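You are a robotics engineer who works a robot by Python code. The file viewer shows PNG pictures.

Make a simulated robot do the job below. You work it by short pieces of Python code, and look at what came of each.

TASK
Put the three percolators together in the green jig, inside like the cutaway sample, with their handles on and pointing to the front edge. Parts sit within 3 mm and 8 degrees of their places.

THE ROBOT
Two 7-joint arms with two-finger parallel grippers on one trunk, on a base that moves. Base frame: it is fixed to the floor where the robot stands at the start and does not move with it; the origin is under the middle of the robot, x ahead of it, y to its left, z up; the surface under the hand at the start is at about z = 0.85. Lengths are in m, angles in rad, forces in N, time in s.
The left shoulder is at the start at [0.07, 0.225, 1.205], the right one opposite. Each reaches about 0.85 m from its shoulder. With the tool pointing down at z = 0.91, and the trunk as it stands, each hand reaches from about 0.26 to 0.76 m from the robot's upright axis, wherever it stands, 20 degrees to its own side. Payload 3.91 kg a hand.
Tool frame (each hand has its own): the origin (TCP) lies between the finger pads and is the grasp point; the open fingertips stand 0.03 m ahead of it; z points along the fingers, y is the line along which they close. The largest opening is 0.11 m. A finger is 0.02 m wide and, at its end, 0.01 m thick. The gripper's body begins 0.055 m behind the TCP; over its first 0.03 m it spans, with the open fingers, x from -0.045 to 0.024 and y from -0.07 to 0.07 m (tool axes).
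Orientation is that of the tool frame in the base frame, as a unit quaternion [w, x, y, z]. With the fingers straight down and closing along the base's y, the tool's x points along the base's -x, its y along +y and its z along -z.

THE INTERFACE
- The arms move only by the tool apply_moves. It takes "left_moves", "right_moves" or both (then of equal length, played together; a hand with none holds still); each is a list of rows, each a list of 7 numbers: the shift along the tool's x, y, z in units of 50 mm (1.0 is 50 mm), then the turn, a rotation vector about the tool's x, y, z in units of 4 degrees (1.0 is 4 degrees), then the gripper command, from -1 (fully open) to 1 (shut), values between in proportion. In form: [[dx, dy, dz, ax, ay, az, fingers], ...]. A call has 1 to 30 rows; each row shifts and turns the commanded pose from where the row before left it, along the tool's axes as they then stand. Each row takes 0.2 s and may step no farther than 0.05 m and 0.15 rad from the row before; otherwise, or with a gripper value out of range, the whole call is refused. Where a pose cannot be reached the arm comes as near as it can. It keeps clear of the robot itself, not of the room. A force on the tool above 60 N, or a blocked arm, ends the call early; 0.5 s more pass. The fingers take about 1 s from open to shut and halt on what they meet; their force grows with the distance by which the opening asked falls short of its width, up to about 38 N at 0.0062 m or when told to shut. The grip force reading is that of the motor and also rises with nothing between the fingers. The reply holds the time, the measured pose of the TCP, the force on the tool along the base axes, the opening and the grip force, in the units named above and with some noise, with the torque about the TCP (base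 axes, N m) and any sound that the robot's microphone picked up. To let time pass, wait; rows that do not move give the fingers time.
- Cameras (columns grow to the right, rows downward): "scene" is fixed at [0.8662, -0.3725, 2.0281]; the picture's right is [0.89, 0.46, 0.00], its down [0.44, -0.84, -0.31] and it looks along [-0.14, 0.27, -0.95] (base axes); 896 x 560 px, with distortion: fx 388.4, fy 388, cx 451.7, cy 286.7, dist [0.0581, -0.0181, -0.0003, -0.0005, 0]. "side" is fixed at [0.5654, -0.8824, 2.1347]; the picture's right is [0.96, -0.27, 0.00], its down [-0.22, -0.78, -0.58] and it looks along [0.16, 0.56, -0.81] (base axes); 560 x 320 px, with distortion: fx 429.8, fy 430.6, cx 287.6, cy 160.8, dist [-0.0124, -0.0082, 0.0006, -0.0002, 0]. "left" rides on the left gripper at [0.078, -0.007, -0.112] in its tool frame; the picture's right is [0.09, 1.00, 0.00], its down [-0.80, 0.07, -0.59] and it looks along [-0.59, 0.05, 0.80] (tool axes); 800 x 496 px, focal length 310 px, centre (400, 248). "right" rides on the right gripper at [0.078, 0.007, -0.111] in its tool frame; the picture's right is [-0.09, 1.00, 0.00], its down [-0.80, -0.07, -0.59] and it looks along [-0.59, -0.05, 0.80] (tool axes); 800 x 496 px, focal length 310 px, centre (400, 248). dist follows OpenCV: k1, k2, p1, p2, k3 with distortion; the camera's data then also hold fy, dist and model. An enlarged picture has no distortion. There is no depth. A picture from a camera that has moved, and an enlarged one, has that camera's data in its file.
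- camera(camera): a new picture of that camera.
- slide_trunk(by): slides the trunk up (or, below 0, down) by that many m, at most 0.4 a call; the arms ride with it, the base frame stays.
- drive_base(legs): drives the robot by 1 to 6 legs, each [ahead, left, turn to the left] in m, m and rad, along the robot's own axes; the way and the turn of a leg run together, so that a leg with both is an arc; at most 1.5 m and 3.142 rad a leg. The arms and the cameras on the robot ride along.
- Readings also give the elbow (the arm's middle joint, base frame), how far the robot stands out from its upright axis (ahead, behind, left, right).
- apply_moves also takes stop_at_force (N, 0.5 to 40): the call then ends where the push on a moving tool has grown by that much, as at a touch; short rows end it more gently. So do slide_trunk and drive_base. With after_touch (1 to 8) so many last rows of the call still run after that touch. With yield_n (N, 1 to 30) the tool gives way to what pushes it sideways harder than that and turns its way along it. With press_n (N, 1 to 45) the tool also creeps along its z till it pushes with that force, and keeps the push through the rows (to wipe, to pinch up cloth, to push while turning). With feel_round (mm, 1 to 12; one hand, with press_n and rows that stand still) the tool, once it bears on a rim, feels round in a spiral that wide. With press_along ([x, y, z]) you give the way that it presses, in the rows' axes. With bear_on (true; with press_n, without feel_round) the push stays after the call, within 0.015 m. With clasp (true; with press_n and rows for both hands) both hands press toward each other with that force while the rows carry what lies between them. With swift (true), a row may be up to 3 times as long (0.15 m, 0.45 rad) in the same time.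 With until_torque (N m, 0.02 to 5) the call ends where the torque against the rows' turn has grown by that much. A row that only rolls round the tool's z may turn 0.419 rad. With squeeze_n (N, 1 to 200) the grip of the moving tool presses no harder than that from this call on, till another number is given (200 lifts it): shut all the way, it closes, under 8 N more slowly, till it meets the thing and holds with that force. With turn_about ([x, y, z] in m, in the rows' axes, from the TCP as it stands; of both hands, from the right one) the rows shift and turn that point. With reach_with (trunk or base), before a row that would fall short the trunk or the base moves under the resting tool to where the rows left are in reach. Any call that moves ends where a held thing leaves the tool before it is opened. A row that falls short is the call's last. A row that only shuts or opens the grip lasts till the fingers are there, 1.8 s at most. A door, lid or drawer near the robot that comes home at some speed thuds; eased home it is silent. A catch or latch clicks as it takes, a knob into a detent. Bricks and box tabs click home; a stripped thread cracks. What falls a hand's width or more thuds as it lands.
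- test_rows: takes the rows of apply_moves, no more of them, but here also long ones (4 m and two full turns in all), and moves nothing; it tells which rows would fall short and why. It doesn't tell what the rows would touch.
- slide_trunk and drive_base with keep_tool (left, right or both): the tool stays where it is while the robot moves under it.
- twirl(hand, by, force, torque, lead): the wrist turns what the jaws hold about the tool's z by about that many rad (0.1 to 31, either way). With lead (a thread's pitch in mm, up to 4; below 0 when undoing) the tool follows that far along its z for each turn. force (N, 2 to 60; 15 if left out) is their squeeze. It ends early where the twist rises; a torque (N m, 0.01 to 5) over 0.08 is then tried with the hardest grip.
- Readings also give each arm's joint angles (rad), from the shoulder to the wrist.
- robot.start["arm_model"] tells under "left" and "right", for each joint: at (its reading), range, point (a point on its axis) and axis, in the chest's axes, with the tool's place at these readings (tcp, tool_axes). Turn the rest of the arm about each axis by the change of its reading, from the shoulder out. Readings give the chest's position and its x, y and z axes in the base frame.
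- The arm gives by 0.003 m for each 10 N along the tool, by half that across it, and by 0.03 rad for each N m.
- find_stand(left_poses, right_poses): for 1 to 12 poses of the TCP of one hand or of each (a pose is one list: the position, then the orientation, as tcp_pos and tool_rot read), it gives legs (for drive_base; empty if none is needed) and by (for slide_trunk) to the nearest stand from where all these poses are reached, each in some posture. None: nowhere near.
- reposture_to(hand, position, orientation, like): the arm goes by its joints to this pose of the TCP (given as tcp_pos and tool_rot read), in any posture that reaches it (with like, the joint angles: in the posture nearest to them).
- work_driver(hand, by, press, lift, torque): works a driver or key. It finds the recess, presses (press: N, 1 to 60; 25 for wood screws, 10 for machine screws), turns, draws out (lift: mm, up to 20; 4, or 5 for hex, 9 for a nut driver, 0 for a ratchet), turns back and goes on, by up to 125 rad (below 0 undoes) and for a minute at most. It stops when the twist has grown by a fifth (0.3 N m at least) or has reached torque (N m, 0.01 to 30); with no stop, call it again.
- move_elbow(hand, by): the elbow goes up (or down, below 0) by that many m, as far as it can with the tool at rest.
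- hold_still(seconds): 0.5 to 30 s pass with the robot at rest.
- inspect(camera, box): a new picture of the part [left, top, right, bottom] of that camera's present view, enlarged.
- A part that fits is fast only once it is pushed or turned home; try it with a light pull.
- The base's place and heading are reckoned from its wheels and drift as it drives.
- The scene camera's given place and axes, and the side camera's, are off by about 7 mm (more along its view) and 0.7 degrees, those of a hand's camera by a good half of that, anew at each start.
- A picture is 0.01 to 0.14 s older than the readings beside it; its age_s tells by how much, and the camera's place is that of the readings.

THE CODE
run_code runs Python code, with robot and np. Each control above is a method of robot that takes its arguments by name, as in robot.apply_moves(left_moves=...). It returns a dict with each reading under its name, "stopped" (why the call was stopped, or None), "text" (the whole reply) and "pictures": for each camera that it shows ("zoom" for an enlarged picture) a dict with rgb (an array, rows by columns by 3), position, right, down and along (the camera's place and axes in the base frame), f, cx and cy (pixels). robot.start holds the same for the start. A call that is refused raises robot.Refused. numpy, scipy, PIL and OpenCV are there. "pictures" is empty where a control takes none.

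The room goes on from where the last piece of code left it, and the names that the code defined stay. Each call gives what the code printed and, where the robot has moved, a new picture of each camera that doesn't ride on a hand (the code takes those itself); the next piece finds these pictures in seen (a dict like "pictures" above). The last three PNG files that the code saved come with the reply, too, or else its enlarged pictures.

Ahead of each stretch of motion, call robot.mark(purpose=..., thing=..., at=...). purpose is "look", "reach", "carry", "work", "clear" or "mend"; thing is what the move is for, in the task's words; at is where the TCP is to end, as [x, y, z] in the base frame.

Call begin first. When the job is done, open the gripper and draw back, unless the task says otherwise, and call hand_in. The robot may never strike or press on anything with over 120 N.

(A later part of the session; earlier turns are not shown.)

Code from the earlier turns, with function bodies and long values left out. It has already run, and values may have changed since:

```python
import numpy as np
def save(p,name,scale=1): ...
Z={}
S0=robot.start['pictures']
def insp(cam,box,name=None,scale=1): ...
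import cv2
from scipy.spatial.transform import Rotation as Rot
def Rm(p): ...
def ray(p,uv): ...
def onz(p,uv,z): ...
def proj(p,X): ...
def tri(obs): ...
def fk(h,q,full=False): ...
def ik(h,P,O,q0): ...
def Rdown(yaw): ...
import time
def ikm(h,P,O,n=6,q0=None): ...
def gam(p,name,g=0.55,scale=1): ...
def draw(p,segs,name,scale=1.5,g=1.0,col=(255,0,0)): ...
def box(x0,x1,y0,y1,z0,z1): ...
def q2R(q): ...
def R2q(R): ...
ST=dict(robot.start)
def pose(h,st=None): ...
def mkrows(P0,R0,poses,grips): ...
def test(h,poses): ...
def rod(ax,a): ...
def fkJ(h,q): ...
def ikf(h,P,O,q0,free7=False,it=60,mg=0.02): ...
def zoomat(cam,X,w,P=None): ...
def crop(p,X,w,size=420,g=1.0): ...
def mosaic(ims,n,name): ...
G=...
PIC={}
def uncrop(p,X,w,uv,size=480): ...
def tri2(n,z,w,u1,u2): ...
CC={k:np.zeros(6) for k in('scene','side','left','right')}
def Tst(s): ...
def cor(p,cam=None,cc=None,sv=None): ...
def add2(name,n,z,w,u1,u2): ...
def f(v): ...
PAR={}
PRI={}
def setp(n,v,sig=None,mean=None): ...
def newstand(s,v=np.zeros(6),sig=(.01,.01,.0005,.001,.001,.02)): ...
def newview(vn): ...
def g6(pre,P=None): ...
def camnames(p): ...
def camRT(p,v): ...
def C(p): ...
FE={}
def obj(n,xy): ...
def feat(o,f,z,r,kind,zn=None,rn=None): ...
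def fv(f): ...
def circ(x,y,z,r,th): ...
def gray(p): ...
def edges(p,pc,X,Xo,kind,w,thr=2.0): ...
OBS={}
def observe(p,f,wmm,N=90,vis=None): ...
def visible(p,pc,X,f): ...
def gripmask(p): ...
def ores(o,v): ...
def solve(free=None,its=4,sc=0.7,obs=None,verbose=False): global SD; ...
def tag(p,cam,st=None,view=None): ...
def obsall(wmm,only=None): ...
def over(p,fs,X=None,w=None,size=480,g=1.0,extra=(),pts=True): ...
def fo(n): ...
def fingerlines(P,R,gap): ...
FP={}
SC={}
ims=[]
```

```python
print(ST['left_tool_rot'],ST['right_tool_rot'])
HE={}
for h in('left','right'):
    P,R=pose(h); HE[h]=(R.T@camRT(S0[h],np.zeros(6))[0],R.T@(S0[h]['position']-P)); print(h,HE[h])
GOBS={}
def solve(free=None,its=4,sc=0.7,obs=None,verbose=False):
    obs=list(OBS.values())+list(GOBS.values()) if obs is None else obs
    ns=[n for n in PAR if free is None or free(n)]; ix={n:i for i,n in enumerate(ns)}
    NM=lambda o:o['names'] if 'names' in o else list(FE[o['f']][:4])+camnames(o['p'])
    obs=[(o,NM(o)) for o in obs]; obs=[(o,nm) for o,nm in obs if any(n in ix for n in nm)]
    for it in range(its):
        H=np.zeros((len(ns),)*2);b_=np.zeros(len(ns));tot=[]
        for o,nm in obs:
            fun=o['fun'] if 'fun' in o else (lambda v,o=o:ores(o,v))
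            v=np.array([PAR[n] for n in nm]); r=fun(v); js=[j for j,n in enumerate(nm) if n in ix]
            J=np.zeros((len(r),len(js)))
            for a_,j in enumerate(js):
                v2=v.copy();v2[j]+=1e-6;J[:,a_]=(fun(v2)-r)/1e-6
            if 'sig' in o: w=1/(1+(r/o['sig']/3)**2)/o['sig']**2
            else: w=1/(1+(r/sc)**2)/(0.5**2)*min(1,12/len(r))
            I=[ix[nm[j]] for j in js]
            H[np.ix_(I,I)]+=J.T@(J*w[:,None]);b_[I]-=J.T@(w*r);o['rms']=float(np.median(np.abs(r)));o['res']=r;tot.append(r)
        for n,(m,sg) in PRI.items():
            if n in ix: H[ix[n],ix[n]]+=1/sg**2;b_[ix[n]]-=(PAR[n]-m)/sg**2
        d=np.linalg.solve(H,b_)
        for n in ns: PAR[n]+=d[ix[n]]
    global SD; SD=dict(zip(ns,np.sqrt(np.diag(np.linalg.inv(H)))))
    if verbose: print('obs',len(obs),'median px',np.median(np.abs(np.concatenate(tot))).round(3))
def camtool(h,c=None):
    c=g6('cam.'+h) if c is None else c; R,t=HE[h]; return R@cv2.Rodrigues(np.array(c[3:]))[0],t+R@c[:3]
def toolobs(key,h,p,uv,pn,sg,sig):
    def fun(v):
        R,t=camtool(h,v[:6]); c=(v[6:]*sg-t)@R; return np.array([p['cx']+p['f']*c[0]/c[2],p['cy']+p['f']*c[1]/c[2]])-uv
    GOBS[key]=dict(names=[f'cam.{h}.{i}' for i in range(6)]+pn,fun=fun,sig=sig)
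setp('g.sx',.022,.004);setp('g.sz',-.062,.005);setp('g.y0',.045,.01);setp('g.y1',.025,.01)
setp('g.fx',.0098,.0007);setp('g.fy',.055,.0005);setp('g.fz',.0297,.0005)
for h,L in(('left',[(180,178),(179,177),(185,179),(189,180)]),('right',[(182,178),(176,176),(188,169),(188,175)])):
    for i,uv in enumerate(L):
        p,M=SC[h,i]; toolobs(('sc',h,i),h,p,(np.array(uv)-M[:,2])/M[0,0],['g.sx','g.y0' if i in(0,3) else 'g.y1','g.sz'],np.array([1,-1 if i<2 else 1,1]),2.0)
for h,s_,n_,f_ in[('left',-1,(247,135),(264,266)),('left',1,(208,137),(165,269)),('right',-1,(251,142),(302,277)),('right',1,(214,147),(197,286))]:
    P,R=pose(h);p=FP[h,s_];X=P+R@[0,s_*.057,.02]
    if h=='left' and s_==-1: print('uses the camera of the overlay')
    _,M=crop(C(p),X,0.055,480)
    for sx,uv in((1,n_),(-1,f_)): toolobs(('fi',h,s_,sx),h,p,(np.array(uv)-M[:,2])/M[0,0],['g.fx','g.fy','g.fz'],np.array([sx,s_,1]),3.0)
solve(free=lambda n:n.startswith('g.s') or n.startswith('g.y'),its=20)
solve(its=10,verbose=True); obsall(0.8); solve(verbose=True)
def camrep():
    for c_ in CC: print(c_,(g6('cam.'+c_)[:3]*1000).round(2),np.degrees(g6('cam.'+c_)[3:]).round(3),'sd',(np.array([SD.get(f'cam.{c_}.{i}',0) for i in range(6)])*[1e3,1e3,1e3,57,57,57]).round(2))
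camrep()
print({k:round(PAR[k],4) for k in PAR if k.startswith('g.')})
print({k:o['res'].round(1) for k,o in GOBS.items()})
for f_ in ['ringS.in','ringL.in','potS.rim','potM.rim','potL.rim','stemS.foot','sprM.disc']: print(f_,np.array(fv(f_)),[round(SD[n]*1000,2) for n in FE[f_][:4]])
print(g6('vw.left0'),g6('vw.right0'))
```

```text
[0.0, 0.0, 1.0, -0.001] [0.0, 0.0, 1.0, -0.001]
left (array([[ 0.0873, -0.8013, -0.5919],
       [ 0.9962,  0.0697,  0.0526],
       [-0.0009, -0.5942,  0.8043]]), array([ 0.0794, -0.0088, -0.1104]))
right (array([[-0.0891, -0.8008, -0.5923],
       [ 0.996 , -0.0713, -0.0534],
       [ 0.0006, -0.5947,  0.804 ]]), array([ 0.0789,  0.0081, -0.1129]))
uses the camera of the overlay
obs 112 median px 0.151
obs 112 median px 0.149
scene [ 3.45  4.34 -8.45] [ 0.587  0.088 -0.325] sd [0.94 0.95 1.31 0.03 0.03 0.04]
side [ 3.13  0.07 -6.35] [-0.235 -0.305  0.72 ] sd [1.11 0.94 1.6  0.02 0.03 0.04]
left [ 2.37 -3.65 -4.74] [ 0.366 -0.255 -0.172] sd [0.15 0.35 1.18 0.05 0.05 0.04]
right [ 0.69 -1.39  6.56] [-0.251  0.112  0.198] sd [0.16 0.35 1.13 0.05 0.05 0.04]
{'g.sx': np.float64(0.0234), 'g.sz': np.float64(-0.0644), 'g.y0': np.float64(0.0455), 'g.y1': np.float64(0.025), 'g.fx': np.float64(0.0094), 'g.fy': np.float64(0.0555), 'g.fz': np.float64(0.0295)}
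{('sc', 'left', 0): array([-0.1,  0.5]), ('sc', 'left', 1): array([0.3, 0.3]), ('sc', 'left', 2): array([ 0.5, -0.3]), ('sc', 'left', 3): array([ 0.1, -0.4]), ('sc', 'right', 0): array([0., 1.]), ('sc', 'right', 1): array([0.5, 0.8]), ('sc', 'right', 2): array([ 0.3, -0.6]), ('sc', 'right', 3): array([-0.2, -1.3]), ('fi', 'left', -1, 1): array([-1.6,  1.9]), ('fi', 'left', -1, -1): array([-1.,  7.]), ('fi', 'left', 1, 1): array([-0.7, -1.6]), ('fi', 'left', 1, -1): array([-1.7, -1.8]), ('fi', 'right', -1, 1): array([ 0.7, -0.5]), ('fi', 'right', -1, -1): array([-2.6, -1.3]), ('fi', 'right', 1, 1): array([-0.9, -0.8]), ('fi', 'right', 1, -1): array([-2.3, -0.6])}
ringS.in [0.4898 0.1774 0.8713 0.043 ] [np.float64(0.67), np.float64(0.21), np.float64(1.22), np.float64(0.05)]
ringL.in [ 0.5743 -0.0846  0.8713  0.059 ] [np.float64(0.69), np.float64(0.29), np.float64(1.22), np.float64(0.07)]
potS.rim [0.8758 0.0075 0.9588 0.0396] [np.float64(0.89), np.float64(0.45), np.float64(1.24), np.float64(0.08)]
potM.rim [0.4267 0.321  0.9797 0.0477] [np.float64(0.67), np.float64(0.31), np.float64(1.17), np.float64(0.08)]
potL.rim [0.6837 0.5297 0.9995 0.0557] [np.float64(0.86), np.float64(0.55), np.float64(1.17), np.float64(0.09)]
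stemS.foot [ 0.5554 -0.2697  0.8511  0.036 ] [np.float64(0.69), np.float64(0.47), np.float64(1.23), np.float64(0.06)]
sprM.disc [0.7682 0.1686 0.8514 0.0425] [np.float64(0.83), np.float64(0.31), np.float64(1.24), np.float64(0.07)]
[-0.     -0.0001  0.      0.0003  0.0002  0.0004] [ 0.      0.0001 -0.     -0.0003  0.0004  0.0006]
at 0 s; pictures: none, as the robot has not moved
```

```python
def nomHE(s):
    a=np.radians(5.06)*s; b_=np.arcsin(0.5945)
    R=np.array([[0,-np.cos(b_),-np.sin(b_)],[1,0,0],[0,-np.sin(b_),np.cos(b_)]])
    return Rot.from_euler('z',a).as_matrix()@R
HE={'left':(nomHE(-1),np.array([.078,-.007,-.1116])),'right':(nomHE(1),np.array([.078,.007,-.1114]))}
print(HE)
solve(its=8,verbose=True); obsall(0.8); solve(verbose=True); camrep()
print({k:round(PAR[k],4) for k in PAR if k.startswith('g.')})
for s_,k in zip('SML',range(3)):
    feat('ring'+s_,'floor',.859,.041+.008*k,'bin',zn='floor.z')
    feat('stem'+s_,'collar',[.905,.918,.93][k],.0115,'bin',rn='collar.r')
    feat('spr'+s_,'boss',0,.009,'bin',zn='sprb.z',rn='sprboss.r')
    feat('lid'+s_,'boss',0,.012,'any',zn='lidb.z',rn='lidboss.r')
for n,u1,u2 in(('stemS',(242,240),(264,688)),('stemM',(728,221),(713,643)),('stemL',(1194,228),(1222,644))):
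    X=[*G[n],.9]; P_,e=tri([(C(PIC[n,c_]),uncrop(PIC[n,c_],X,.16,u)) for c_,u in(('scene',u1),('side',u2))]); print(n,P_); setp(n+'.collar.z',P_[2],.01)
for w_ in(1.5,1.0,0.8): obsall(w_); solve()
for f_ in FE: print(f_,np.array(fv(f_)),[(o['p']['cam'][:2],len(o['th']),round(o['rms'],2)) for o in OBS.values() if o['f']==f_])
mosaic([over(PIC[n,c_],fo(n),w=w_) for n,c_,w_ in[('ringS','left',.11),('sprM','left',.04),('lidL','left',.05),('stemS','right',.16),('lidM','right',.05),('lidM','side',.05)]],3,'a1.png')
```

```text
{'left': (array([[ 0.0882, -0.801 , -0.5922],
       [ 0.9961,  0.0709,  0.0524],
       [ 0.    , -0.5945,  0.8041]]), array([ 0.078 , -0.007 , -0.1116])), 'right': (array([[-0.0882, -0.801 , -0.5922],
       [ 0.9961, -0.0709, -0.0524],
       [ 0.    , -0.5945,  0.8041]]), array([ 0.078 ,  0.007 , -0.1114]))}
obs 112 median px 0.153
obs 111 median px 0.155
scene [ 0.19  1.44 -3.38] [ 0.529  0.093 -0.227] sd [0.94 0.95 1.31 0.03 0.03 0.04]
side [-1.94 -1.17 -0.26] [-0.289 -0.245  0.793] sd [1.11 0.95 1.59 0.03 0.03 0.04]
left [ 0.69 -5.7  -4.57] [ 0.365 -0.324 -0.098] sd [0.15 0.35 1.18 0.05 0.05 0.04]
right [ 2.   -1.14  5.15] [-0.167 -0.04   0.22 ] sd [0.16 0.35 1.12 0.05 0.05 0.04]
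{'g.sx': np.float64(0.0221), 'g.sz': np.float64(-0.0633), 'g.y0': np.float64(0.0463), 'g.y1': np.float64(0.0254), 'g.fx': np.float64(0.0094), 'g.fy': np.float64(0.0554), 'g.fz': np.float64(0.0296)}
stemS [ 0.5528 -0.2687  0.9003]
stemM [0.8617 0.3629 0.913 ]
stemL [ 0.7149 -0.3143  0.9267]
potS.rim [0.8716 0.0065 0.9605 0.0393] [('sc', 90, 0.12), ('si', 88, 0.14)]
basketS.rim [ 0.6132 -0.3881  0.888   0.0338] [('sc', 89, 0.17), ('si', 87, 0.17)]
basketS.tube [ 0.6132 -0.3881  0.885   0.0076] [('sc', 24, 0.67), ('si', 24, 0.48)]
basketS.bore [ 0.6132 -0.3881  0.885   0.0054] [('sc', 24, 0.55), ('si', 24, 0.27)]
stemS.foot [ 0.5525 -0.2687  0.8539  0.0358] [('sc', 90, 0.08), ('si', 86, 0.21), ('ri', 68, 0.13)]
stemS.top [ 0.5525 -0.2687  0.9527  0.0035] [('sc', 24, 0.18), ('si', 24, 0.21), ('ri', 22, 0.47)]
sprS.disc [0.9734 0.0737 0.8538 0.0343] [('sc', 88, 0.18), ('si', 61, 0.07)]
sprS.bore [0.9734 0.0737 0.8638 0.0058] [('sc', 24, 0.28), ('si', 24, 0.24)]
lidS.disc [0.36   0.405  0.8591 0.041 ] []
lidS.bore [0.36   0.405  0.8734 0.0066] []
ringS.out [0.4881 0.1758 0.8735 0.0467] [('sc', 90, 0.11), ('si', 79, 0.23), ('le', 90, 0.1), ('ri', 90, 0.1)]
ringS.in [0.4881 0.1758 0.8735 0.0427] [('sc', 90, 0.1), ('si', 90, 0.2), ('le', 90, 0.08), ('ri', 89, 0.13)]
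k1.top [ 0.7798 -0.1639  0.8842  0.0084] [('sc', 26, 0.06)]
potM.rim [0.4255 0.3187 0.9813 0.0473] [('sc', 79, 0.21), ('si', 65, 0.16), ('le', 52, 0.19)]
basketM.rim [0.6672 0.1147 0.8935 0.0418] [('sc', 89, 0.19), ('si', 88, 0.21), ('le', 34, 0.14)]
basketM.tube [0.6672 0.1147 0.8908 0.0076] [('sc', 24, 0.49), ('si', 24, 0.41)]
basketM.bore [0.6672 0.1147 0.8908 0.0054] [('sc', 24, 0.1), ('si', 24, 0.23)]
stemM.foot [0.8615 0.3622 0.8539 0.0437] [('sc', 82, 0.21), ('si', 72, 0.19)]
stemM.top [0.8615 0.3622 0.9726 0.0035] [('sc', 14, 0.27)]
sprM.disc [0.7648 0.1666 0.8538 0.0423] [('sc', 90, 0.07), ('si', 55, 0.1), ('le', 47, 0.15)]
sprM.bore [0.7648 0.1666 0.8638 0.0058] [('sc', 24, 0.29), ('si', 24, 0.31), ('le', 29, 1.07)]
lidM.disc [ 0.7447 -0.018   0.8591  0.049 ] [('sc', 90, 0.32), ('si', 90, 0.4), ('ri', 32, 0.62), ('le', 19, 0.3)]
lidM.bore [ 0.7447 -0.018   0.8734  0.0066] [('sc', 24, 0.41), ('si', 24, 0.36)]
ringM.out [0.5276 0.0527 0.8735 0.0547] [('sc', 90, 0.15), ('si', 88, 0.12), ('le', 90, 0.1), ('ri', 64, 0.1)]
ringM.in [0.5276 0.0527 0.8735 0.0506] [('sc', 90, 0.14), ('si', 90, 0.14), ('le', 90, 0.09), ('ri', 64, 0.12)]
k2.top [ 0.7965 -0.216   0.8842  0.0084] [('sc', 26, 0.04)]
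potL.rim [0.6813 0.5259 1.0006 0.0553] [('sc', 90, 0.13), ('si', 90, 0.2), ('le', 27, 0.14)]
basketL.rim [0.4921 0.4794 0.8996 0.0498] [('sc', 90, 0.22), ('si', 83, 0.25), ('le', 89, 0.15)]
basketL.tube [0.4921 0.4794 0.8972 0.0076] [('sc', 24, 0.23), ('si', 24, 0.54), ('le', 40, 0.34)]
basketL.bore [0.4921 0.4794 0.8972 0.0054] [('sc', 24, 0.1), ('si', 24, 0.42), ('le', 29, 0.27)]
stemL.foot [ 0.7147 -0.3145  0.8539  0.0517] [('sc', 90, 0.13), ('si', 87, 0.12), ('ri', 22, 0.13)]
stemL.top [ 0.7147 -0.3145  0.9925  0.0035] [('sc', 24, 0.4), ('si', 24, 0.22)]
sprL.disc [ 0.9977 -0.1475  0.8538  0.0502] [('sc', 78, 0.11), ('si', 16, 0.19)]
sprL.bore [ 0.9977 -0.1475  0.8638  0.0058] [('sc', 24, 0.39), ('si', 24, 0.34)]
lidL.disc [0.8909 0.1796 0.8591 0.0569] [('sc', 90, 0.19), ('si', 78, 0.32)]
lidL.bore [0.8909 0.1796 0.8734 0.0066] [('sc', 23, 0.48), ('si', 23, 0.84)]
ringL.out [ 0.5716 -0.0847  0.8735  0.0627] [('sc', 90, 0.09), ('si', 85, 0.12), ('le', 87, 0.13), ('ri', 81, 0.11)]
ringL.in [ 0.5716 -0.0847  0.8735  0.0586] [('sc', 90, 0.1), ('si', 90, 0.13), ('le', 90, 0.15), ('ri', 90, 0.11)]
k3.top [ 0.8132 -0.2682  0.8842  0.0084] [('sc', 27, 0.06)]
ringS.floor [0.4881 0.1758 0.8616 0.0404] [('sc', 64, 0.17), ('si', 51, 0.12), ('le', 61, 0.1), ('ri', 53, 0.13)]
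stemS.collar [ 0.5525 -0.2687  0.9     0.0115] [('sc', 31, 0.24), ('si', 27, 0.19), ('ri', 50, 0.34)]
sprS.boss [0.9734 0.0737 0.8638 0.0084] [('sc', 23, 0.19), ('si', 16, 0.23)]
lidS.boss [0.36   0.405  0.8734 0.0114] []
ringM.floor [0.5276 0.0527 0.8616 0.0484] [('sc', 50, 0.11), ('si', 53, 0.28), ('le', 51, 0.16), ('ri', 36, 0.19)]
stemM.collar [0.8615 0.3622 0.9134 0.0115] [('sc', 21, 0.51), ('si', 16, 0.4)]
sprM.boss [0.7648 0.1666 0.8638 0.0084] [('sc', 23, 0.36), ('si', 19, 0.23), ('le', 42, 0.32)]
lidM.boss [ 0.7447 -0.018   0.8734  0.0114] [('sc', 21, 0.35), ('si', 27, 0.36)]
ringL.floor [ 0.5716 -0.0847  0.8616  0.0563] [('sc', 50, 0.15), ('si', 61, 0.22), ('le', 55, 0.19), ('ri', 53, 0.12)]
stemL.collar [ 0.7147 -0.3145  0.9278  0.0115] [('sc', 32, 0.43), ('si', 29, 0.26)]
sprL.boss [ 0.9977 -0.1475  0.8638  0.0084] [('sc', 26, 0.32), ('si', 21, 0.11)]
lidL.boss [0.8909 0.1796 0.8734 0.0114] [('sc', 33, 0.22), ('si', 18, 0.21)]
at 0 s; pictures: a1.png
```

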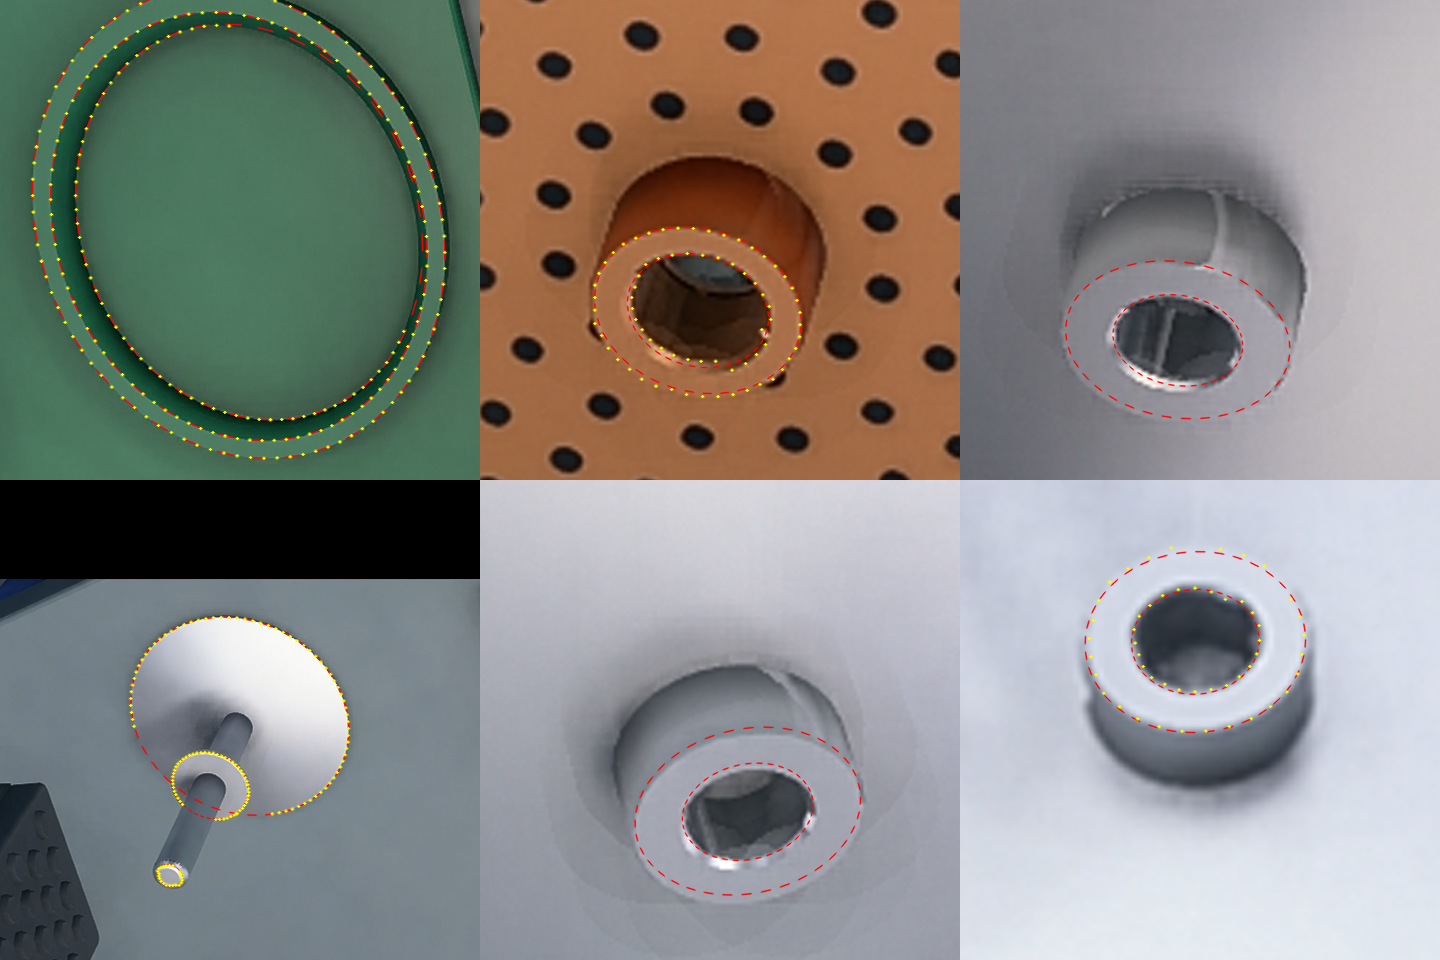

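```python
def at(n): return np.array([PAR[n+'.x'],PAR[n+'.y']])
def pol(a): return np.array([np.cos(a),np.sin(a)])
SKa=dict(S=np.radians(206),M=np.radians(18),L=np.radians(203))
ims=[];SP={}
for s_,k in zip('SML',range(3)):
    X=np.r_[at('pot'+s_)+pol(SKa[s_])*(.04+.008*k+.009),PAR[f'pot{s_}.rim.z']-.02]
    for c_ in('scene','side','left'):
        if c_=='left' and s_=='S': ims.append(np.zeros((400,400,3),np.uint8)); continue
        p=tag(zoomat(c_,X,0.06),c_,view='left0'); im,M=crop(C(p),X,0.05,400); SP[s_,c_]=(p,M,X); ims.append(im)
mosaic(ims,3,'a1.png')
```

```text
at 0 s; pictures: a1.png
```

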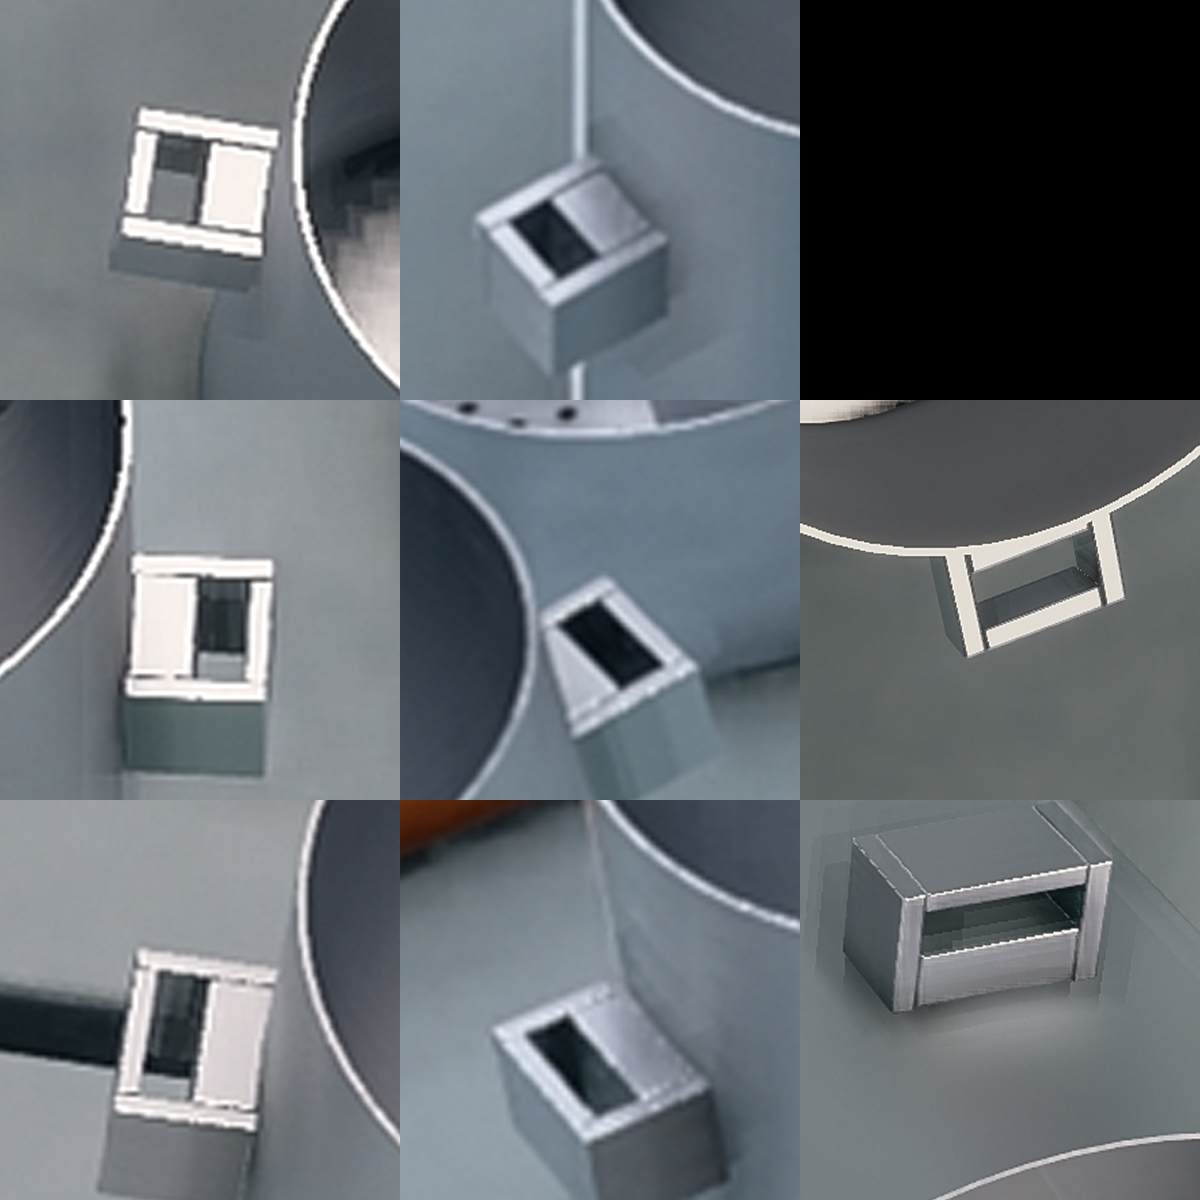

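```python
def spt(s_,c_,uv):
    p,M,X=SP[s_,c_]; return (C(p),(np.array(uv)%400-M[:,2])/M[0,0])
SOC={'S':dict(oa=dict(scene=(141,107),side=(475,217)),ob=dict(scene=(122,235),side=(553,306)),sa=dict(scene=(158,133),side=(510,217)),sb=dict(scene=(147,217),side=(560,278)),ta=dict(scene=(210,140),side=(550,195)),tb=dict(scene=(199,224),side=(601,254)),bot=dict(scene=(110,269),side=(553,376))),
 'M':dict(oa=dict(scene=(274,561),side=(606,576),left=(1124,599)),ob=dict(scene=(269,699),side=(698,667),left=(969,657)),sa=dict(scene=(250,578),side=(600,600),left=(1099,588)),sb=dict(scene=(246,680),side=(665,664),left=(982,630)),ta=dict(scene=(197,578),side=(556,627)),tb=dict(scene=(193,678),side=(620,689))),
 'L':dict(oa=dict(scene=(139,949),side=(492,1030),left=(1112,863)),ob=dict(scene=(115,1111),side=(587,1144),left=(904,899)),sa=dict(scene=(155,971),side=(527,1032),left=(1085,884)),sb=dict(scene=(138,1095),side=(598,1117),left=(926,912)),ta=dict(scene=(209,979),side=(572,1014),left=(1079,927)),tb=dict(scene=(192,1101),side=(641,1099),left=(921,957)),bot=dict(scene=(98,1190),left=(853,838)))}
SK={}
for s_,D in SOC.items():
    P_={k:tri([spt(s_,c_,uv) for c_,uv in d.items()]) for k,d in D.items()}
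    ctr=np.mean([P_[k][0] for k in('sa','sb','ta','tb','oa','ob')],0); d=ctr[:2]-at('pot'+s_); ang=np.arctan2(d[1],d[0]); SK[s_]=ang
    print(s_,'heading',np.degrees(ang)%360)
    for k,(X,e) in P_.items():
        d=X[:2]-at('pot'+s_); print('  ',k,'rad %.1f tan %.1f below rim %.1f'%(1e3*d@pol(ang),1e3*d@pol(ang+np.pi/2),1e3*(PAR[f'pot{s_}.rim.z']-X[2])),e)
d=at('ringS')-at('ringL'); BA=np.arctan2(d[1],d[0])-np.pi/2; print('bench',np.degrees(BA))
U=np.r_[pol(BA),0];V=np.r_[pol(BA+np.pi/2),0];ZZ=np.array([0,0,1.])
ims=[];HP={}
for c_ in('scene','side'):
    for n,X in(('M',(.925,-.135,.94)),('L',(.94,-.19,.94)),('S',(.955,-.24,.94))):
        p=tag(zoomat(c_,X,0.1),c_); im,M=crop(C(p),X,0.11,480,0.6); HP[n,c_]=(p,M); ims.append(im)
mosaic(ims,3,'a1.png')
```

```text
S heading 198.044545268415
   oa rad 56.6 tan -9.1 below rim 34.7 [array([-0.1, -0.1]), array([0.1, 0. ])]
   ob rad 56.7 tan 8.4 below rim 34.2 [array([-0. , -0.1]), array([0.1, 0. ])]
   sa rad 54.1 tan -5.1 below rim 32.2 [array([0. , 0.1]), array([-0.1, -0. ])]
   sb rad 53.9 tan 5.9 below rim 33.2 [array([-0., -0.]), array([0., 0.])]
   ta rad 47.5 tan -5.7 below rim 33.3 [array([-0. , -0.1]), array([0.1, 0. ])]
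   tb rad 47.4 tan 5.5 below rim 33.6 [array([-0.1, -0.1]), array([0.1, 0. ])]
   bot rad 56.7 tan 8.5 below rim 49.0 [array([-0. , -0.1]), array([0.1, 0. ])]
M heading 24.88464414861706
   oa rad 64.9 tan 10.2 below rim 34.3 [array([-0.1,  0.2]), array([ 0.1, -0.2]), array([ 0.2, -0.6])]
   ob rad 65.2 tan -10.1 below rim 35.2 [array([-0.3,  0.5]), array([-0.1, -0.2]), array([0.8, 0.6])]
   sa rad 62.2 tan 7.4 below rim 34.3 [array([0.3, 0.4]), array([ 0.1, -0.5]), array([-0.4, -2.4])]
   sb rad 62.2 tan -7.9 below rim 34.3 [array([-0.3,  0.2]), array([ 0.3, -0.2]), array([ 0.5, -0.7])]
   ta rad 55.4 tan 7.5 below rim 34.9 [array([0.1, 0.3]), array([-0.2, -0.1])]
   tb rad 55.6 tan -7.3 below rim 34.9 [array([-0. , -0.1]), array([0.1, 0. ])]
L heading 197.72728107861292
   oa rad 72.9 tan -12.4 below rim 33.7 [array([ 0.1, -0.1]), array([-0. , -0.2]), array([-0.9, -0.8])]
   ob rad 72.5 tan 12.3 below rim 34.5 [array([0.2, 0.1]), array([-0.1, -0.4]), array([-0.9, -0.9])]
   sa rad 70.1 tan -9.4 below rim 33.6 [array([ 0.8, -0.1]), array([-0.8,  0.2]), array([-1.3,  0.6])]
   sb rad 69.8 tan 9.6 below rim 34.1 [array([ 0.6, -0.1]), array([-0.5,  0.3]), array([-0.7,  0.7])]
   ta rad 63.3 tan -9.7 below rim 34.1 [array([ 0.5, -0. ]), array([-0.4,  0. ]), array([-0.9,  0.1])]
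   tb rad 63.3 tan 9.6 below rim 33.9 [array([-0. ,  0.1]), array([ 0. , -0.2]), array([-0.2, -0.4])]
   bot rad 72.9 tan 12.5 below rim 49.2 [array([-0.1,  0.2]), array([0.5, 0.3])]
bench 17.782912918946177
at 0 s; pictures: a1.png
```

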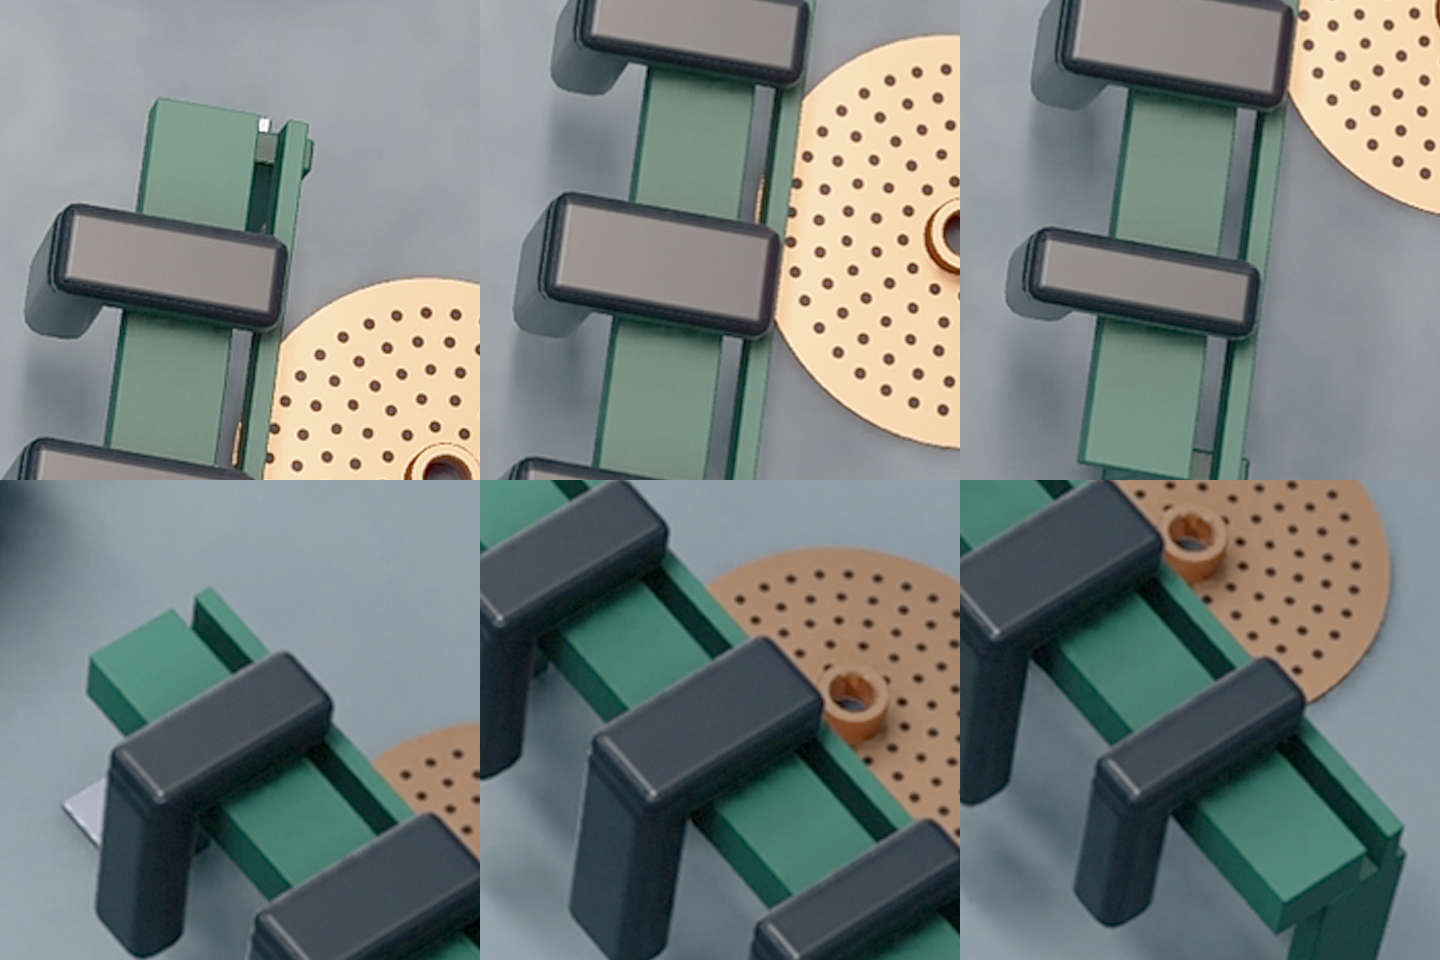

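```python
def hpt(n,c_,uv):
    p,M=HP[n,c_]; return (C(p),(np.array(uv)%480-M[:,2])/M[0,0])
def uvz(X): return np.array([X@U,X@V,X[2]])
def W(u,v,z): return u*U+v*V+z*ZZ
for nm,n,a_,b_ in [('M fl','M',(76,213),(122,757)),('M fr','M',(65,286),(160,799)),('M bl','M',(273,242),(287,656)),('M br','M',(263,317),(325,700)),
 ('L fl','L',(567,203),(602,742)),('L fr','L',(556,294),(645,795)),('L bl','L',(766,232),(765,641)),('L br','L',(756,323),(812,697)),
 ('S fl','S',(1047,237),(1106,770)),('S fr','S',(1039,295),(1135,802)),('S bl','S',(1246,268),(1268,662)),('S br','S',(1237,326),(1297,695)),
 ('rack fl','M',(158,99),(88,660)),('rack slot f','M',(260,115),(174,609)),('rack slot b','M',(289,120),(194,595)),('rack bl','M',(309,123),(211,587)),('rack fr','S',(1087,462),(1282,904)),('rack slot fr','S',(1190,478),(1366,853)),
 ('M bottom','M',(28,329),(140,958)),('L bottom','L',(517,328),(628,958)),('S bottom','S',(1009,312),(1108,926))]:
    X,e=tri([hpt(n,'scene',a_),hpt(n,'side',b_)]); print(nm,uvz(X),e)
for n in G:
    if n+'.x' in PAR: print(n,uvz(np.r_[at(n),0])[:2])
print(uvz(onz(C(Z['c']),(19,393),.851)),uvz(onz(C(Z['c']),(840,544),.851)),uvz(onz(C(Z['a']),(132,108),.851)))
Z['cut']['cam']='scene'
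Z['scut']['cam']='side'
for nm,a_,b_ in [('knob top',(471,129),(239,80)),('lid corner l',(427,81),(199,80)),('lid corner r',(501,264),(289,120)),('spout',(608,145),(284,66)),('foot',(428,326),(253,198)),('base1',(283,270),(181,222)),('base2',(354,459),(277,265)),('base3',(567,399),(334,190))]:
    X,e=tri([(C(Z['cut']),np.array(a_)),(C(Z['scut']),np.array(b_))]); print(nm,X,uvz(X),e)
```

```text
M fl [ 0.7998 -0.4164  0.9646] [array([0.3, 0.4]), array([-0.4, -0.1])]
M fr [ 0.7987 -0.433   0.9688] [array([-0.8, -1.4]), array([1.3, 0.3])]
M bl [ 0.8442 -0.4168  0.9691] [array([1.4, 2.3]), array([-2.1, -0.5])]
M br [ 0.8431 -0.4334  0.9721] [array([0.2, 0.3]), array([-0.2, -0.1])]
L fl [ 0.7992 -0.4696  0.966 ] [array([0.1, 0.1]), array([-0.1, -0. ])]
L fr [ 0.7982 -0.4889  0.9694] [array([-2.1, -3.4]), array([3.1, 0.7])]
L bl [ 0.8443 -0.4692  0.9686] [array([1.2, 1.9]), array([-1.7, -0.4])]
L br [ 0.8437 -0.4886  0.9701] [array([-0.3, -0.5]), array([0.5, 0.1])]
S fl [ 0.7997 -0.5277  0.9625] [array([0.2, 0.3]), array([-0.3, -0.1])]
S fr [ 0.7988 -0.5401  0.9663] [array([-1. , -1.6]), array([1.5, 0.3])]
S bl [ 0.8444 -0.5277  0.968 ] [array([1.1, 1.8]), array([-1.6, -0.3])]
S br [ 0.8431 -0.5401  0.9714] [array([0.1, 0.2]), array([-0.2, -0. ])]
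rack fl [ 0.8154 -0.3844  0.9518] [array([-0.2, -0.3]), array([0.3, 0.1])]
rack slot f [ 0.8389 -0.3848  0.954 ] [array([0.3, 0.5]), array([-0.5, -0.1])]
rack slot b [ 0.8454 -0.3845  0.9539] [array([-0.1, -0.2]), array([0.2, 0. ])]
rack bl [ 0.8501 -0.3844  0.9533] [array([0.1, 0.2]), array([-0.2, -0. ])]
rack fr [ 0.8159 -0.573   0.9518] [array([-0.8, -1.2]), array([1.1, 0.2])]
rack slot fr [ 0.8395 -0.5728  0.9514] [array([-0., -0.]), array([0., 0.])]
M bottom [ 0.7971 -0.4337  0.9053] [array([-0.3, -0.4]), array([0.4, 0.1])]
L bottom [ 0.7966 -0.4914  0.9041] [array([-0.3, -0.5]), array([0.5, 0.1])]
S bottom [ 0.7968 -0.5413  0.9141] [array([-0.8, -1.3]), array([1.2, 0.3])]
ringS [0.5185 0.0184]
ringM [ 0.5185 -0.1109]
ringL [ 0.5185 -0.2552]
basketM [ 0.6703 -0.0946]
sprM [ 0.7792 -0.0749]
lidL [ 0.9031 -0.1011]
lidM [ 0.7036 -0.2446]
potS [ 0.8319 -0.26  ]
sprS [ 0.9493 -0.2271]
stemM [0.9309 0.0818]
stemS [ 0.4441 -0.4247]
basketS [ 0.4654 -0.5569]
stemL [ 0.5845 -0.5177]
k1 [ 0.6925 -0.3942]
k2 [ 0.6925 -0.449 ]
k3 [ 0.6925 -0.5037]
sprL [ 0.905  -0.4452]
potM [0.5025 0.1735]
basketL [0.615  0.3062]
potL [0.8094 0.2926]
lidS [0.4665 0.2757]
sample [0.7801 0.0911]
[ 0.3863 -0.6274  0.851 ] [ 1.     -0.6259  0.851 ] [0.3854 0.3827 0.851 ]
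knob top [0.6947 0.3297 1.0729] [0.7622 0.1018 1.0729] [array([0.7, 1.9]), array([-0.8, -0.6])]
lid corner l [0.6602 0.359  1.0552] [0.7383 0.1403 1.0552] [array([-0.7, -2.2]), array([0.9, 0.6])]
lid corner r [0.7333 0.2889 1.0465] [0.7865 0.0512 1.0465] [array([0.3, 0.9]), array([-0.4, -0.2])]
spout [0.7486 0.3837 1.0312] [0.83   0.1367 1.0312] [array([0.1, 0.3]), array([-0.1, -0.1])]
foot [0.6939 0.3341 0.9044] [0.7628 0.1063 0.9044] [array([-1.4, -3.4]), array([1.6, 0.9])]
base1 [0.6123 0.3299 0.899 ] [0.6838 0.1272 0.899 ] [array([0.7, 1.9]), array([-0.8, -0.5])]
base2 [0.6956 0.2474 0.8941] [0.7379 0.0231 0.8941] [array([1.7, 4.1]), array([-1.9, -1.1])]
base3 [0.7783 0.3309 0.897 ] [0.8422 0.0774 0.897 ] [array([0.7, 1.7]), array([-0.8, -0.4])]
at 0 s; pictures: none, as the robot has not moved
```

```python
import re
def firstbad(h,poses):
    r=test(h,poses); t=r['text']
    m=re.search(r'would fall short: row (\d+)',t)
    return (int(m.group(1))-1,t) if m else (None,t)
print(test('right',[([0.45,-0.13,1.1],Rdown(1.5))])['text'])
xs=np.arange(0.34,0.15,-0.02)
for yaw in (60,90,135,180):
    for z in (0.98,1.15):
        o=[]
        for y in (0.1,0,-0.13,-0.25,-0.35):
            ps=[([0.45,-0.13,1.1],Rdown(np.radians(yaw/2))),([0.42,y,z],Rdown(np.radians(yaw)))]+[([x,y,z],Rdown(np.radians(yaw))) for x in xs]
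            k,t=firstbad('right',ps)
            why=re.search(r'\(row \d+: ([^;(]*)',t)
            o.append(f"{y}:"+('ok' if k is None else (f'{xs[k-2]:.2f}' if k>=2 else 'no')+' '+why.group(1)[:28]))
        print(yaw,z,o)
```

```text
every row is in reach
60 0.98 ['0.1:0.22 the arm would meet the robot', '0:0.20 the arm would meet the robot', '-0.13:0.26 joint 4, 5 at its end ', '-0.25:0.28 joint 4, 5 at its end ', '-0.35:0.34 joint 3, 5 at its end ']
60 1.15 ['0.1:0.20 the arm would meet the robot', '0:0.20 the arm would meet the robot', '-0.13:0.22 joint 4, 5 at its end ', '-0.25:0.32 joint 1, 5 at its end ', '-0.35:no joint 3, 5 at its end ']
90 0.98 ['0.1:0.22 the arm would meet the robot', '0:0.20 the arm would meet the robot', '-0.13:0.28 joint 4 at its end ', '-0.25:0.28 joint 4, 5 at its end ', '-0.35:0.34 joint 3, 5 at its end ']
90 1.15 ['0.1:0.20 the arm would meet the robot', '0:0.20 the arm would meet the robot', '-0.13:0.22 joint 4, 5 at its end ', '-0.25:0.32 joint 1, 5 at its end ', '-0.35:no joint 3, 5 at its end ']
135 0.98 ['0.1:0.22 the arm would meet the robot', '0:0.20 the arm would meet the robot', '-0.13:0.28 joint 4 at its end ', '-0.25:0.28 joint 4, 5 at its end ', '-0.35:0.34 joint 3, 5 at its end ']
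135 1.15 ['0.1:0.20 the arm would meet the robot', '0:0.20 the arm would meet the robot', '-0.13:0.22 joint 4, 5 at its end ', '-0.25:0.32 joint 1, 5 at its end ', '-0.35:no joint 3, 5 at its end ']
180 0.98 ['0.1:0.22 the arm would meet the robot', '0:0.20 the arm would meet the robot', '-0.13:0.28 joint 4 at its end ', '-0.25:0.28 joint 4, 5 at its end ', '-0.35:0.34 joint 3, 5 at its end ']
180 1.15 ['0.1:0.20 the arm would meet the robot', '0:0.18 the arm would meet the robot', '-0.13:0.22 joint 4, 5 at its end ', '-0.25:0.34 joint 1, 5 at its end ', '-0.35:no joint 3, 5 at its end ']
at 0 s; pictures: scene, side
```

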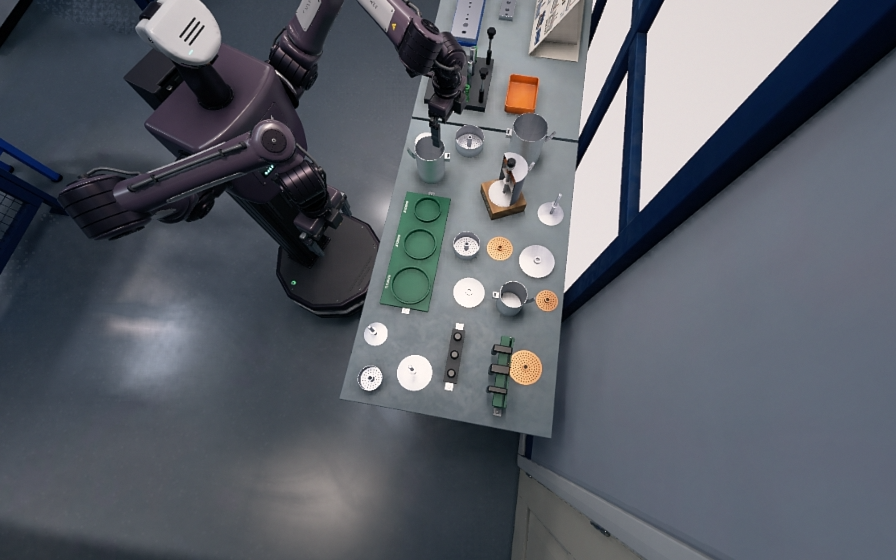

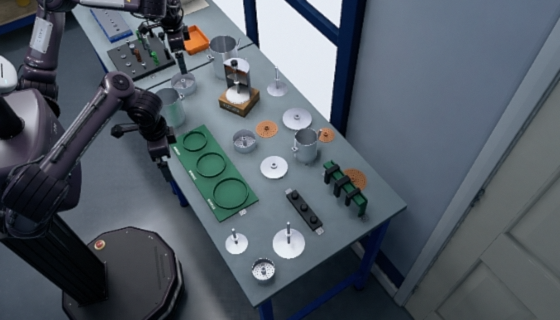

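```python
qU=np.array([2.3,0.67,-2.2,1.9,-1.1,0.45,2.7])
t=time.time()
ys=np.arange(0.2,-0.51,-0.05)
for dz in [-0.48,-0.42,-0.36,-0.3,-0.24,-0.18,-0.12]:
    print('dz',dz,'  y from 0.2 to -0.5;  # good margin, + small margin')
    for x in [0.69,0.66,0.63,0.6,0.55,0.45,0.4,0.35,0.3,0.25,0.2]:
        o=''
        for y in ys:
            q,e=ikf('right',np.array([x,y,dz]),Rdown(0),qU,True,40,0.03)
            ch='.'
            if e<1e-3:
                ch='+'; q,e=ikf('right',np.array([x,y,dz]),Rdown(0),q,True,25,0.15)
                if e<1e-3: ch='#'
            o+=ch+(' ' if abs(y)>0.01 else '|')
        print(f'{x:5.2f}',o)
print(time.time()-t)
```

```text
dz -0.48   y from 0.2 to -0.5;  # good margin, + small margin
 0.69 . . . . .|. . . . . . . . . . 
 0.66 . . . . .|. . . . . . . . . . 
 0.63 . . . . .|. . . + + + . . . . 
 0.60 . . . . .|+ # # # # # # # . . 
 0.55 . . . . #|# # # # # # # # # # 
 0.45 . + # # #|# # # # # # # # # # 
 0.40 . + # # #|# # # # # # # # # # 
 0.35 . + # # #|# # # # # # # # # # 
 0.30 + + # # #|# # # # # # # # # # 
 0.25 . + # # #|# # # # # # # # # # 
 0.20 . + # # #|# # # # # # # # # # 
dz -0.42   y from 0.2 to -0.5;  # good margin, + small margin
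 0.69 . . . . .|. . . . . . . . . . 
 0.66 . . . . .|. . . . . . . . . . 
 0.63 . . . . .|. # # # # # # + . . 
 0.60 . . . . +|# # # # # # # # # . 
 0.55 . . . + #|# # # # # # # # # # 
 0.45 . + # # #|# # # # # # # # # # 
 0.40 . + # # #|# # # # # # # # # # 
 0.35 . + # # #|# # # # # # # # # # 
 0.30 . + # # #|# # # # # # # # # # 
 0.25 . + # # #|# # # # # # # # # # 
 0.20 . + # # #|# # # + + + # # # # 
dz -0.36   y from 0.2 to -0.5;  # good margin, + small margin
 0.69 . . . . .|. . . . . . . . . . 
 0.66 . . . . .|. . + # # + . . . . 
 0.63 . . . . .|# # # # # # # # . . 
 0.60 . . . . #|# # # # # # # # # + 
 0.55 . . . # #|# # # # # # # # # # 
 0.45 . + # # #|# # # # # # # # # # 
 0.40 . + # # #|# # # # # # # # # # 
 0.35 . + # # #|# # # # # # # # # # 
 0.30 . + # # #|# # # # # # # # # # 
 0.25 . + # # #|# # + + + + # # # # 
 0.20 . + # # #|# + . . . . + # # # 
dz -0.3   y from 0.2 to -0.5;  # good margin, + small margin
 0.69 . . . . .|. . . . . . . . . . 
 0.66 . . . . .|. + # # # # + . . . 
 0.63 . . . . +|# # # # # # # # + . 
 0.60 . . . + #|# # # # # # # # # # 
 0.55 . . . # #|# # # # # # # # # # 
 0.45 . + # # #|# # # # # # # # # # 
 0.40 . + # # #|# # # # # # # # + + 
 0.35 . + # # #|# # # # # # + + . # 
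 0.30 . + # # #|# # + + + + # # # # 
 0.25 . + # # #|# + . . . . + # # # 
 0.20 . + # # #|+ . . . . . . + # # 
dz -0.24   y from 0.2 to -0.5;  # good margin, + small margin
 0.69 . . . . .|. . . . . . . . . . 
 0.66 . . . . .|. + # # # # . . . . 
 0.63 . . . . +|# # # # # # # # . . 
 0.60 . . . + #|# # # # # # # # # + 
 0.55 . . + # #|# # # # # # # # # # 
 0.45 . + # # #|# # # # # # # + + + 
 0.40 . + # # #|# # # # # # + + . . 
 0.35 . # # # #|# # # # # + . . . . 
 0.30 . + # # #|# + + + + . . . . . 
 0.25 . + # # #|+ . . . . . . . . # 
 0.20 . + # # +|. . . . . . . . . # 
dz -0.18   y from 0.2 to -0.5;  # good margin, + small margin
 0.69 . . . . .|. . . . . . . . . . 
 0.66 . . . . .|. . + + + . . . . . 
 0.63 . . . . .|# # # # # # + + . . 
 0.60 . . . + #|# # # # # # # + + . 
 0.55 . . . # #|# # # # # # # + + + 
 0.45 . + # # #|# # # # # # + + . . 
 0.40 . + # # #|# # # # # + + . . . 
 0.35 . # # # #|# # # # # + . . . . 
 0.30 . # # # #|# + + . . . . . . . 
 0.25 . + # # #|+ . . . . . . . . . 
 0.20 . + # # +|. . . . . . . . . . 
dz -0.12   y from 0.2 to -0.5;  # good margin, + small margin
 0.69 . . . . .|. . . . . . . . . . 
 0.66 . . . . .|. . . . . . . . . . 
 0.63 . . . . .|. + + + + + . . . . 
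 0.60 . . . . +|# # # # # + + . . . 
 0.55 . . . # #|# # # # # + + + . . 
 0.45 . + # # #|# # # # # + + . . . 
 0.40 . + # # #|# # # # # + . . . . 
 0.35 . # # # #|# # # # + . . . . . 
 0.30 . # # # #|# # + + + . . . . . 
 0.25 + # # # #|+ . . . . . . . . . 
 0.20 + # # # +|. . . . . . . . . . 
28.384634494781494
at 0 s; pictures: none, as the robot has not moved
```

```python
PL=[('potL pick','l',.765,.325,1.003),('potL lift','l',.70,.28,1.16),('potL over','l',.474,-.222,1.17),('potL place','l',.474,-.222,1.014),
('potM pick','l',.5025,.1735,.98),('potM lift','l',.5025,.1735,1.02),('potM place','l',.5185,-.111,.99),
('potS pick','r',.832,-.26,.96),('potS lift','r',.82,-.26,1.03),('potS place','r',.5185,.018,.97),
('stemL pick','r',.5845,-.518,1.0),('stemL lift','r',.58,-.45,1.13),('stemL over','r',.5185,-.255,1.175),('stemL place','r',.5185,-.255,1.01),
('stemS pick','r',.444,-.425,.96),('stemS lift','r',.46,-.40,1.06),('stemS way','r',.55,-.33,1.14),('stemS over','r',.5185,.018,1.1),
('bskS pick','r',.465,-.557,.9),('bskS lift','r',.48,-.52,1.0),('bskL pick','l',.615,.306,.91),('bskL over','l',.5185,-.255,1.09),
('lidS','l',.4665,.276,.893),('lidS place','l',.5185,.018,1.02),('sprM','r',.779,-.075,.885),('sprM l','l',.779,-.075,.885),('k3','r',.6925,-.504,.9),('knobL','r',.5185,-.255,1.08),
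('hS pick','r',.822,-.534,.985),('hS lift','r',.822,-.534,1.02),('hL place','r',.432,-.255,1.01),('hL over','r',.432,-.255,1.05),('hS place','r',.448,.018,.97)]
def marg(P):
    q=qU;best=0
    for mg in(0.01,0.07,0.15):
        q,e=ikf('right',P,Rdown(0),q,True,40,mg)
        if e>1e-3:break
        best+=1
    return best
for u0 in(.17,.19,.21):
    for tr in(.08,.14,.2):
        m={n:marg(np.array([u-u0,(v+.118)*(1 if h=='r' else -1),z-1.201-tr])) for n,h,u,v,z in PL}
        print(u0,tr,'FAIL',[n for n in m if m[n]==0],'tight',[n for n in m if m[n]==1],'ok-',[n for n in m if m[n]==2])
```

```text
0.17 0.08 FAIL ['stemS lift', 'bskS lift', 'sprM', 'hS pick', 'hS lift', 'hL place', 'hL over'] tight ['potL lift', 'stemL lift'] ok- ['potM lift', 'potS pick', 'stemS pick']
0.17 0.14 FAIL ['potS pick', 'sprM', 'hS pick', 'hS lift'] tight ['stemS lift', 'sprM l', 'hL over'] ok- ['potL lift', 'stemL lift', 'hL place', 'hS place']
0.17 0.2 FAIL ['potS pick', 'sprM', 'sprM l', 'hS pick', 'hS lift'] tight [] ok- ['stemS lift', 'hL over']
0.19 0.08 FAIL ['stemS lift', 'bskS lift', 'hL place', 'hL over'] tight ['potL lift', 'stemL lift', 'stemS pick', 'sprM'] ok- ['potM lift', 'stemL pick', 'hS place']
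0.19 0.14 FAIL ['stemS lift', 'sprM', 'hL over'] tight ['hL place'] ok- ['potL lift', 'stemL lift', 'hS place']
0.19 0.2 FAIL ['sprM', 'sprM l', 'hS pick'] tight ['potS pick'] ok- ['stemS lift', 'hS lift', 'hL over', 'hS place']
0.21 0.08 FAIL ['stemL lift', 'stemS pick', 'stemS lift', 'hL place', 'hL over'] tight ['potL lift', 'potM lift'] ok- ['potM pick', 'stemL pick', 'stemL over', 'stemL place', 'lidS place', 'sprM', 'knobL', 'hS place']
0.21 0.14 FAIL ['stemS lift', 'sprM', 'hL place', 'hL over'] tight ['stemL lift'] ok- ['potL lift', 'potM lift', 'stemL over', 'stemS pick', 'knobL', 'hS place']
0.21 0.2 FAIL ['sprM'] tight ['stemS lift', 'hL over'] ok- ['stemL lift', 'stemL over', 'hL place', 'hS place']
at 0 s; pictures: none, as the robot has not moved
```

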